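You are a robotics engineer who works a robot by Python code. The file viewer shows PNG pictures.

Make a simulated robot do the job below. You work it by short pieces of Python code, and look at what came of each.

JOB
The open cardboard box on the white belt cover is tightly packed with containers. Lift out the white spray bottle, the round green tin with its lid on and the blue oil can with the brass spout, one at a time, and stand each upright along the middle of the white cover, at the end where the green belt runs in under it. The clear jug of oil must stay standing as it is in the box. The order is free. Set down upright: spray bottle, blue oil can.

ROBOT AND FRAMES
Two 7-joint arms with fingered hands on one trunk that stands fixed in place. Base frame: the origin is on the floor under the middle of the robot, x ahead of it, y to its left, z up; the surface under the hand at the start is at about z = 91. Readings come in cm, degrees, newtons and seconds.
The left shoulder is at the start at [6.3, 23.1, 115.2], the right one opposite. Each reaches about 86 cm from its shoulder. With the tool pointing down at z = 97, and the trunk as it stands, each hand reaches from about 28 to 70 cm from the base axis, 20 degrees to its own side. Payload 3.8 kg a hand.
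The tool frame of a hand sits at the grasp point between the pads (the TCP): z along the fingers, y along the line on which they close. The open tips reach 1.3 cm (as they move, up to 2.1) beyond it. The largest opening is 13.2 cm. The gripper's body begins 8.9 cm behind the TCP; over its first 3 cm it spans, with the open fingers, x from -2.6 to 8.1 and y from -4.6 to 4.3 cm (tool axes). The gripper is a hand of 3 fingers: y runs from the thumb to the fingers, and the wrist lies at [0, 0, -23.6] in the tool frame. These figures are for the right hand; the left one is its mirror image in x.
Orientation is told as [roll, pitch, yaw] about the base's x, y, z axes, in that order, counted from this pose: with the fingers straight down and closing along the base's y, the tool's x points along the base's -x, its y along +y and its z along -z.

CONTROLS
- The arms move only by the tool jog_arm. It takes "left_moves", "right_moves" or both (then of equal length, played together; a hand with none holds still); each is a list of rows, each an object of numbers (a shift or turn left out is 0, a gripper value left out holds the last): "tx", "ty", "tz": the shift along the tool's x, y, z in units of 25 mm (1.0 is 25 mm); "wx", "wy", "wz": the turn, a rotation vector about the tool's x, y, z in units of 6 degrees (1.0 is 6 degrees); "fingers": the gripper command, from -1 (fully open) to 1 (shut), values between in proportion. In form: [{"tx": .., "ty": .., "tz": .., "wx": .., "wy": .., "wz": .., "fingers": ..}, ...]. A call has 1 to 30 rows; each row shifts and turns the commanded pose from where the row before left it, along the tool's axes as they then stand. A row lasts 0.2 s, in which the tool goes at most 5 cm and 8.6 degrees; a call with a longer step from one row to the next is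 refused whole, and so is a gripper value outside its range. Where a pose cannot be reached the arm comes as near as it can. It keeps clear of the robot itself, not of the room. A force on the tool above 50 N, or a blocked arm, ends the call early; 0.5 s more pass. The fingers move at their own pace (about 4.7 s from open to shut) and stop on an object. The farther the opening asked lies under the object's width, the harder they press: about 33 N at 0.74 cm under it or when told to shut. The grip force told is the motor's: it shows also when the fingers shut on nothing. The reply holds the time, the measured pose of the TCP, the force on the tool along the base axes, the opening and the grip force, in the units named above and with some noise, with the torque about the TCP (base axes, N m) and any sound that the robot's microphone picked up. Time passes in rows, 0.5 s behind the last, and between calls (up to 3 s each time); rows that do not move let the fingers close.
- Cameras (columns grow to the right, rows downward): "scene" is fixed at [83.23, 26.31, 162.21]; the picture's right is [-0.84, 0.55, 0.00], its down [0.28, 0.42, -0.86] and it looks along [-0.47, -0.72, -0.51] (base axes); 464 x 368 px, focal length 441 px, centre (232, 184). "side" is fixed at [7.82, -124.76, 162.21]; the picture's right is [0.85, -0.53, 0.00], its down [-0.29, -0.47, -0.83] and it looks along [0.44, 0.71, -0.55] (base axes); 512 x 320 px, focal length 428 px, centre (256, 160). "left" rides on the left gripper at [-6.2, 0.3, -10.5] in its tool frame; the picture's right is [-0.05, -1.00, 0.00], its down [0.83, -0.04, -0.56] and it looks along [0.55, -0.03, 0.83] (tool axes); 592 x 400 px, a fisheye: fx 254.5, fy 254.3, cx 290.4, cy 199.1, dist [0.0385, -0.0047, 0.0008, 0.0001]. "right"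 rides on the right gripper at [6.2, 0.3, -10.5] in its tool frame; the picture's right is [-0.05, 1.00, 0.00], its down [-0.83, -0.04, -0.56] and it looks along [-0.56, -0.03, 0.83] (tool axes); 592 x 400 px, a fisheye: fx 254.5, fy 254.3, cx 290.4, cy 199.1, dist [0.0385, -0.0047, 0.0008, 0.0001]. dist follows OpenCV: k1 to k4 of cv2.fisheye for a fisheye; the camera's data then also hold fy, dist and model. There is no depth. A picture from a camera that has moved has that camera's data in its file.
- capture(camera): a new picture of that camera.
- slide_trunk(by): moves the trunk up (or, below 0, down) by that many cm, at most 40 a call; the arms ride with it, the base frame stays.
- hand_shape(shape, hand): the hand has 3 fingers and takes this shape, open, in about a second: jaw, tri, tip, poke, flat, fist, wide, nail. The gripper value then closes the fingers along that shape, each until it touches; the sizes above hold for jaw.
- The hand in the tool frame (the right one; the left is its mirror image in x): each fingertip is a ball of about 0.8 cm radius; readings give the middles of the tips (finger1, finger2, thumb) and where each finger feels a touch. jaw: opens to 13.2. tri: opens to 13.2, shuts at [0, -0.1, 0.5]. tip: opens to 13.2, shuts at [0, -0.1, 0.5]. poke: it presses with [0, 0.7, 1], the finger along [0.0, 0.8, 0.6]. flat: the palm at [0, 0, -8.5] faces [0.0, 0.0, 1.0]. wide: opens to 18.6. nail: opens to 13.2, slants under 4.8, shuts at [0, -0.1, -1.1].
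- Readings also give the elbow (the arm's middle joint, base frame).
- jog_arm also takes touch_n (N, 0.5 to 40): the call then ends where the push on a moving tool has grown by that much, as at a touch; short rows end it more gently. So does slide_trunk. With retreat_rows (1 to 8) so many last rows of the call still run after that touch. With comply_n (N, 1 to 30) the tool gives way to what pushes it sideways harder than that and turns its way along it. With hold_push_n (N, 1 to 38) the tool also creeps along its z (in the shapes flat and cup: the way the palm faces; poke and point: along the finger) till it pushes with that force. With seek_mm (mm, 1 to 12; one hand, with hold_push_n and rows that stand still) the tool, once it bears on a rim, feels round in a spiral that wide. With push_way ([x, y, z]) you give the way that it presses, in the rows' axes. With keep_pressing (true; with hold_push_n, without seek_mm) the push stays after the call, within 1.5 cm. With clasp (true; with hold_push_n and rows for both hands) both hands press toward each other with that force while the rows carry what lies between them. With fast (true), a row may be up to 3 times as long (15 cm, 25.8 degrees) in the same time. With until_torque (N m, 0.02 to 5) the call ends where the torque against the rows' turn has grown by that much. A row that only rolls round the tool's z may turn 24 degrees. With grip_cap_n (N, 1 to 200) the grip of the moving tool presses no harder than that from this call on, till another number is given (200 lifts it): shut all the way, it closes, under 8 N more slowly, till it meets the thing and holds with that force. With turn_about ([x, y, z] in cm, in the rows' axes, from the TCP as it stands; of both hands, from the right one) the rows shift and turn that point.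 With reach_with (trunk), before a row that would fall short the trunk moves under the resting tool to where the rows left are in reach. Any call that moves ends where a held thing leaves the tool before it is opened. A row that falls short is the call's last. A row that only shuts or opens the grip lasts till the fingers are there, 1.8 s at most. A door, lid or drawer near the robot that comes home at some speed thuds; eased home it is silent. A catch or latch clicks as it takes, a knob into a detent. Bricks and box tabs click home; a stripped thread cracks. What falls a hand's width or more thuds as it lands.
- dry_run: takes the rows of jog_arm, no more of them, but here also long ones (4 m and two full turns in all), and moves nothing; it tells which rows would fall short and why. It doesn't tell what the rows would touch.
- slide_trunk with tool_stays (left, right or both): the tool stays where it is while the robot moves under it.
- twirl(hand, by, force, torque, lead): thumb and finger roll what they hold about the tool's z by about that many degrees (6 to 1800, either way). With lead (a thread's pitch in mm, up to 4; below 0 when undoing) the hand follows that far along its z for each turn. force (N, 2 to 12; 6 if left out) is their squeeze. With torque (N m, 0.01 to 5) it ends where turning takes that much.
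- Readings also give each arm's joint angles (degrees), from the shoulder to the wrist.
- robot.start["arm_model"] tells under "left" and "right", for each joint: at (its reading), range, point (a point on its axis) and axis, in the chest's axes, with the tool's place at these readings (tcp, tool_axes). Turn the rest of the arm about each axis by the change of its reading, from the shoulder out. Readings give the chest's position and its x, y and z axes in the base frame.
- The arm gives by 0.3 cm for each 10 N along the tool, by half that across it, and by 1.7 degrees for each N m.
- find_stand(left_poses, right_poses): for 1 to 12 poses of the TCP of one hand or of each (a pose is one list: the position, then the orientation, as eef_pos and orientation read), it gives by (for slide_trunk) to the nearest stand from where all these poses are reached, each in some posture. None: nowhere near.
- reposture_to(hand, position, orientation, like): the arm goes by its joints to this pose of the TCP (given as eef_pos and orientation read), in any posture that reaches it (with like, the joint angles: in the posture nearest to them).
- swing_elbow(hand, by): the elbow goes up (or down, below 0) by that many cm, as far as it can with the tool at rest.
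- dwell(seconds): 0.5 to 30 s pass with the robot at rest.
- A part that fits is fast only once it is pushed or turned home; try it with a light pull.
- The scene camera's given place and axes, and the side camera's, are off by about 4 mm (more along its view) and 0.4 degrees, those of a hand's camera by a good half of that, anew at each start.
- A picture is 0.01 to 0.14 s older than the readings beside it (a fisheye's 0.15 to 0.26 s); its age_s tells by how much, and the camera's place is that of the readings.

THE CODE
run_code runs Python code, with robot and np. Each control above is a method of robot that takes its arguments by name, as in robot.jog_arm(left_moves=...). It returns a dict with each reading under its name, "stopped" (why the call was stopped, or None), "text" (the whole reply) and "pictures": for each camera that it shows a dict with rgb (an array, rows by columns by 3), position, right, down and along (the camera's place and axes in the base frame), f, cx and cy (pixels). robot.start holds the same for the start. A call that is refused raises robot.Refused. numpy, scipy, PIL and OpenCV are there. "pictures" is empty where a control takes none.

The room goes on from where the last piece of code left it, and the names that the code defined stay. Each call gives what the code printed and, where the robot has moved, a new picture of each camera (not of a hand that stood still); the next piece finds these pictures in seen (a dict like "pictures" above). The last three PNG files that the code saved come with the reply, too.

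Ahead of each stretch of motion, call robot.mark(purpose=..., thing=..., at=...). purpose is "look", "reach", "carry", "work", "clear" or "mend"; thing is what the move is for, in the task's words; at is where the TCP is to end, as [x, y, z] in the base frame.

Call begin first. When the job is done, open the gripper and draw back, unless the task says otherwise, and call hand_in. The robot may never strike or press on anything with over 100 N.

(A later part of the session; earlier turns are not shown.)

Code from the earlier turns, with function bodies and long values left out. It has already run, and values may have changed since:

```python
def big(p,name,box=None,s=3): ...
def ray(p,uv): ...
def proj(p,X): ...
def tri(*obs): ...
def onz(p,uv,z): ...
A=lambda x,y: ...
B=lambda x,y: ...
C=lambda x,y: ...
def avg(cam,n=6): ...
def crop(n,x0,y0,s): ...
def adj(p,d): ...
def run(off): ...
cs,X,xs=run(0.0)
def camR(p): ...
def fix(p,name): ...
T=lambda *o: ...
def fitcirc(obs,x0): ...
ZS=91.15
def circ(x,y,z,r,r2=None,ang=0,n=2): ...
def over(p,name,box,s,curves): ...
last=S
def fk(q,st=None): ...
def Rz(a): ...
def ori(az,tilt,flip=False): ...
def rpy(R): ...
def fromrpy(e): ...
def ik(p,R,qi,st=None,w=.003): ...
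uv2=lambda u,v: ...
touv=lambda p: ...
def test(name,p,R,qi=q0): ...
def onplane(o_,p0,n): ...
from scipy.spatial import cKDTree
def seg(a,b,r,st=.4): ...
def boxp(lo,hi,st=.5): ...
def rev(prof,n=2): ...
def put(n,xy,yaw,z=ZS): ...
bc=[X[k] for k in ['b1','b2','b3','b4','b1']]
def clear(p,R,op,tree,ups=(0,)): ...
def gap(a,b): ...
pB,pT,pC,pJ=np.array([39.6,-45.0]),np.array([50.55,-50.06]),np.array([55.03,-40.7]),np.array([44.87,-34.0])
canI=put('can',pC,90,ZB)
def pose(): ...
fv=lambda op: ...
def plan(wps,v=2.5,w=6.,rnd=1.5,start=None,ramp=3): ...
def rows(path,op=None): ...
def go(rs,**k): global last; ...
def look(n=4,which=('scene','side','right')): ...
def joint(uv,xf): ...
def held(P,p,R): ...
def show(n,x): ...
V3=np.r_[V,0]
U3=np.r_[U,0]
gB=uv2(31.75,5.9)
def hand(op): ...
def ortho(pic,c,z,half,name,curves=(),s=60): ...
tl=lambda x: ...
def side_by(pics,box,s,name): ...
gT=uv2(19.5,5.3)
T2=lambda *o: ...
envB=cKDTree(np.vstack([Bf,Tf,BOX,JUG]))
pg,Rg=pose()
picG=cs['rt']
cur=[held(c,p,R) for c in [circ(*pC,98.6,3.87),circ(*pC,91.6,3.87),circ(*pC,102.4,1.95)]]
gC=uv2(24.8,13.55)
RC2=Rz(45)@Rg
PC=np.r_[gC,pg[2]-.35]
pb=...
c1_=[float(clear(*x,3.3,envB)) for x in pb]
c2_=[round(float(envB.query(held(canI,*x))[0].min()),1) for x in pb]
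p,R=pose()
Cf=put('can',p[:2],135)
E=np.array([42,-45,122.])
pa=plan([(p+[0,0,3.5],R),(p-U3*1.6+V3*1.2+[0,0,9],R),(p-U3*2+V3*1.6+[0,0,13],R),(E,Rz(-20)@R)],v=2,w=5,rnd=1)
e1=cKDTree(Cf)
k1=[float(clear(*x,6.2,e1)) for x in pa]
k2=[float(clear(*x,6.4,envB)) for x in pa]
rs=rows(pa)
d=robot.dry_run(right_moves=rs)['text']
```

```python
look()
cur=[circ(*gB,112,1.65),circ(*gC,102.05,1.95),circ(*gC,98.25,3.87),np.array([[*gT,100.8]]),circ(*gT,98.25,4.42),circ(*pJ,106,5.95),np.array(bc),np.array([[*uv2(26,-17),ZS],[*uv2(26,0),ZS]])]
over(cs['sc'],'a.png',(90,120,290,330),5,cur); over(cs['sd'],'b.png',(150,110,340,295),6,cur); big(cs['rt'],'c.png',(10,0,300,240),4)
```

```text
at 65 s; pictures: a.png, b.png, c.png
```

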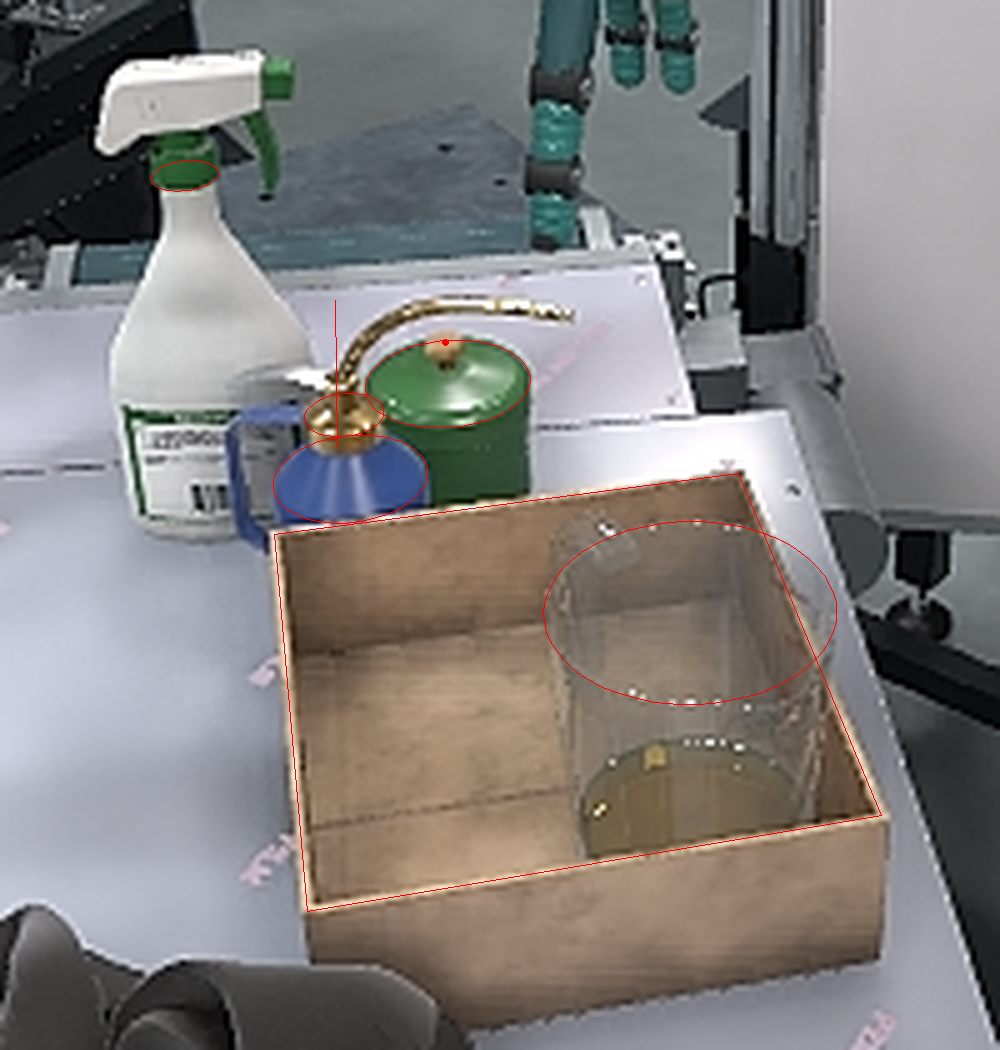

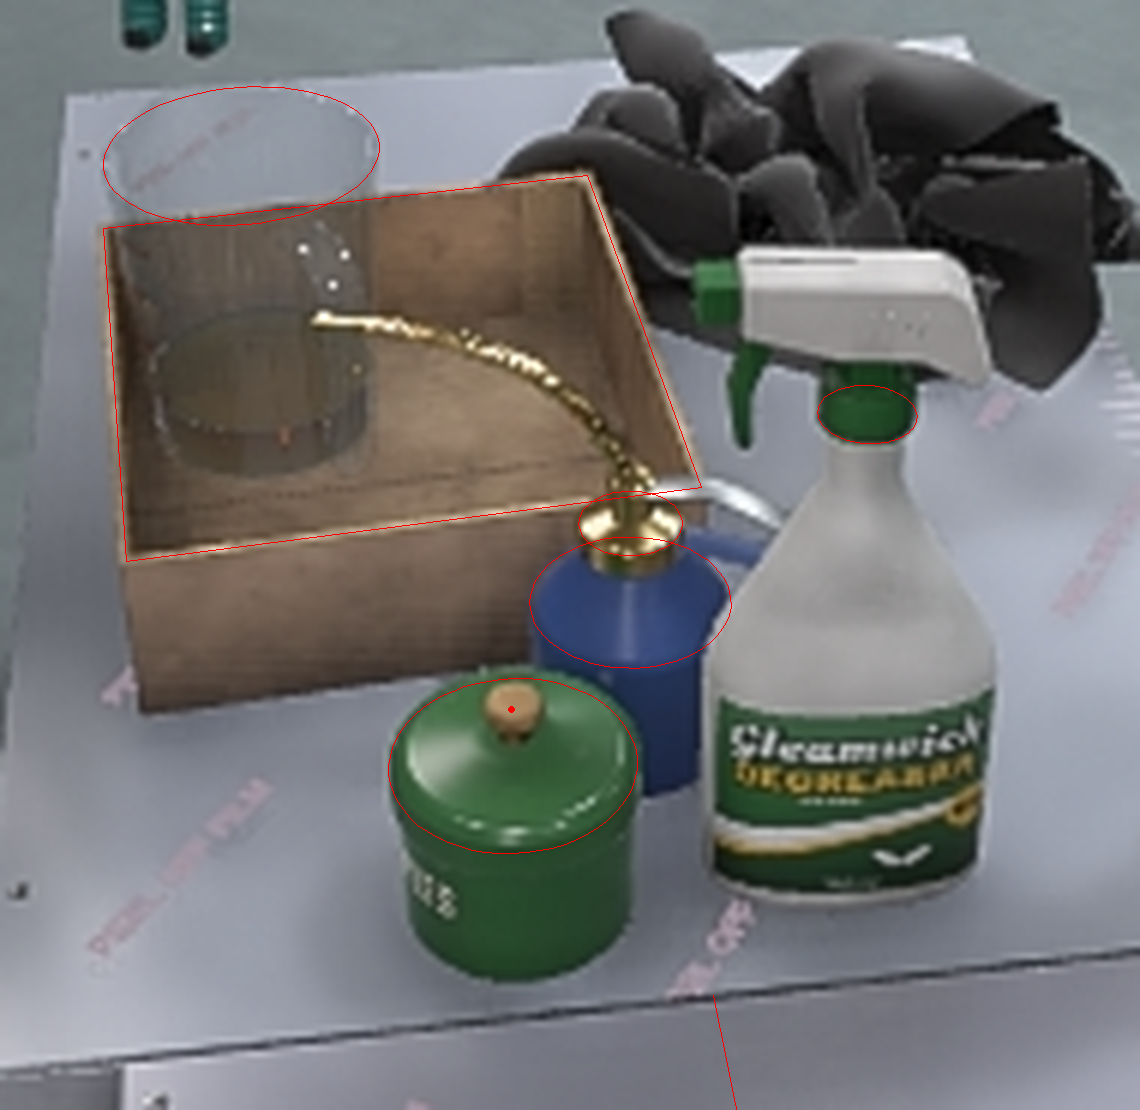

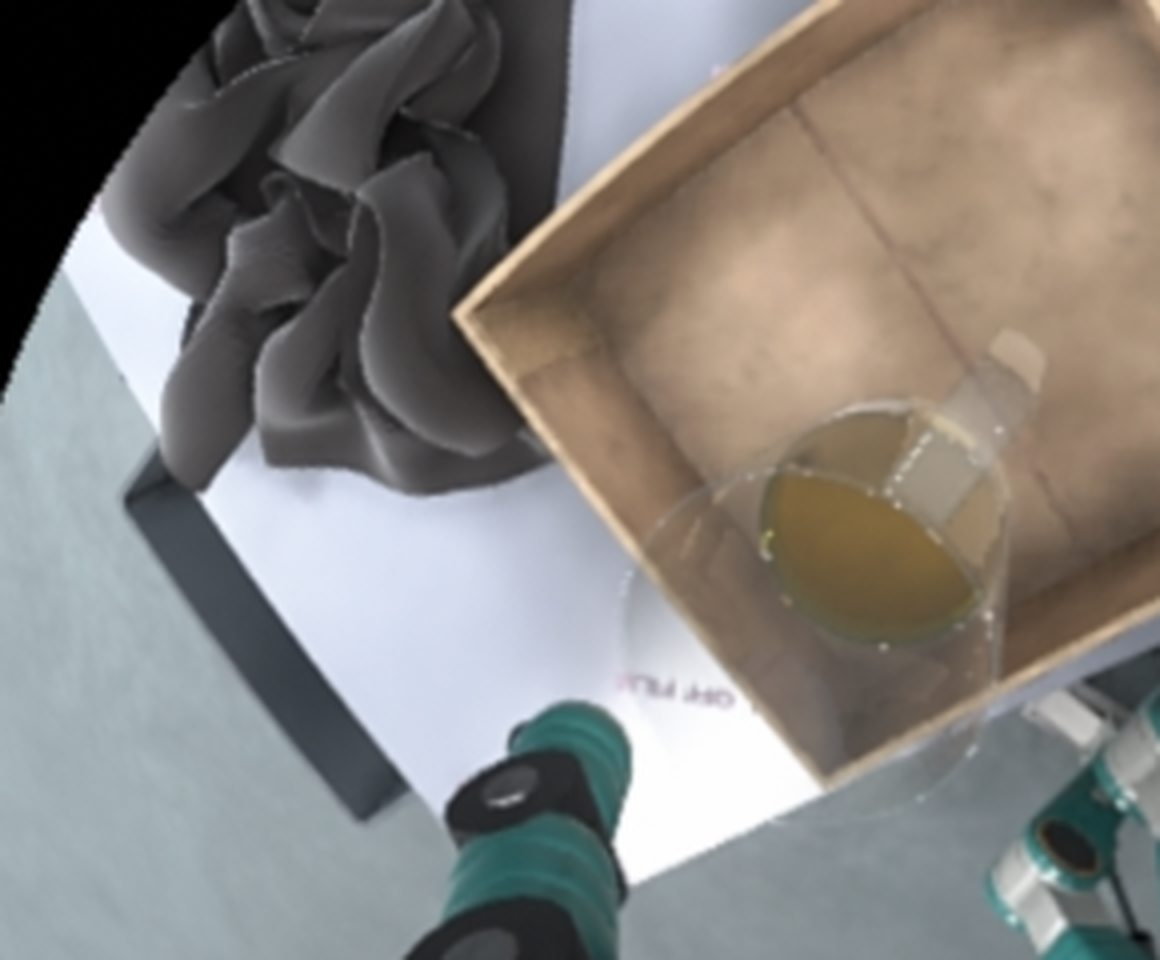

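Request:
hand_in()

```text
Handed in.
```

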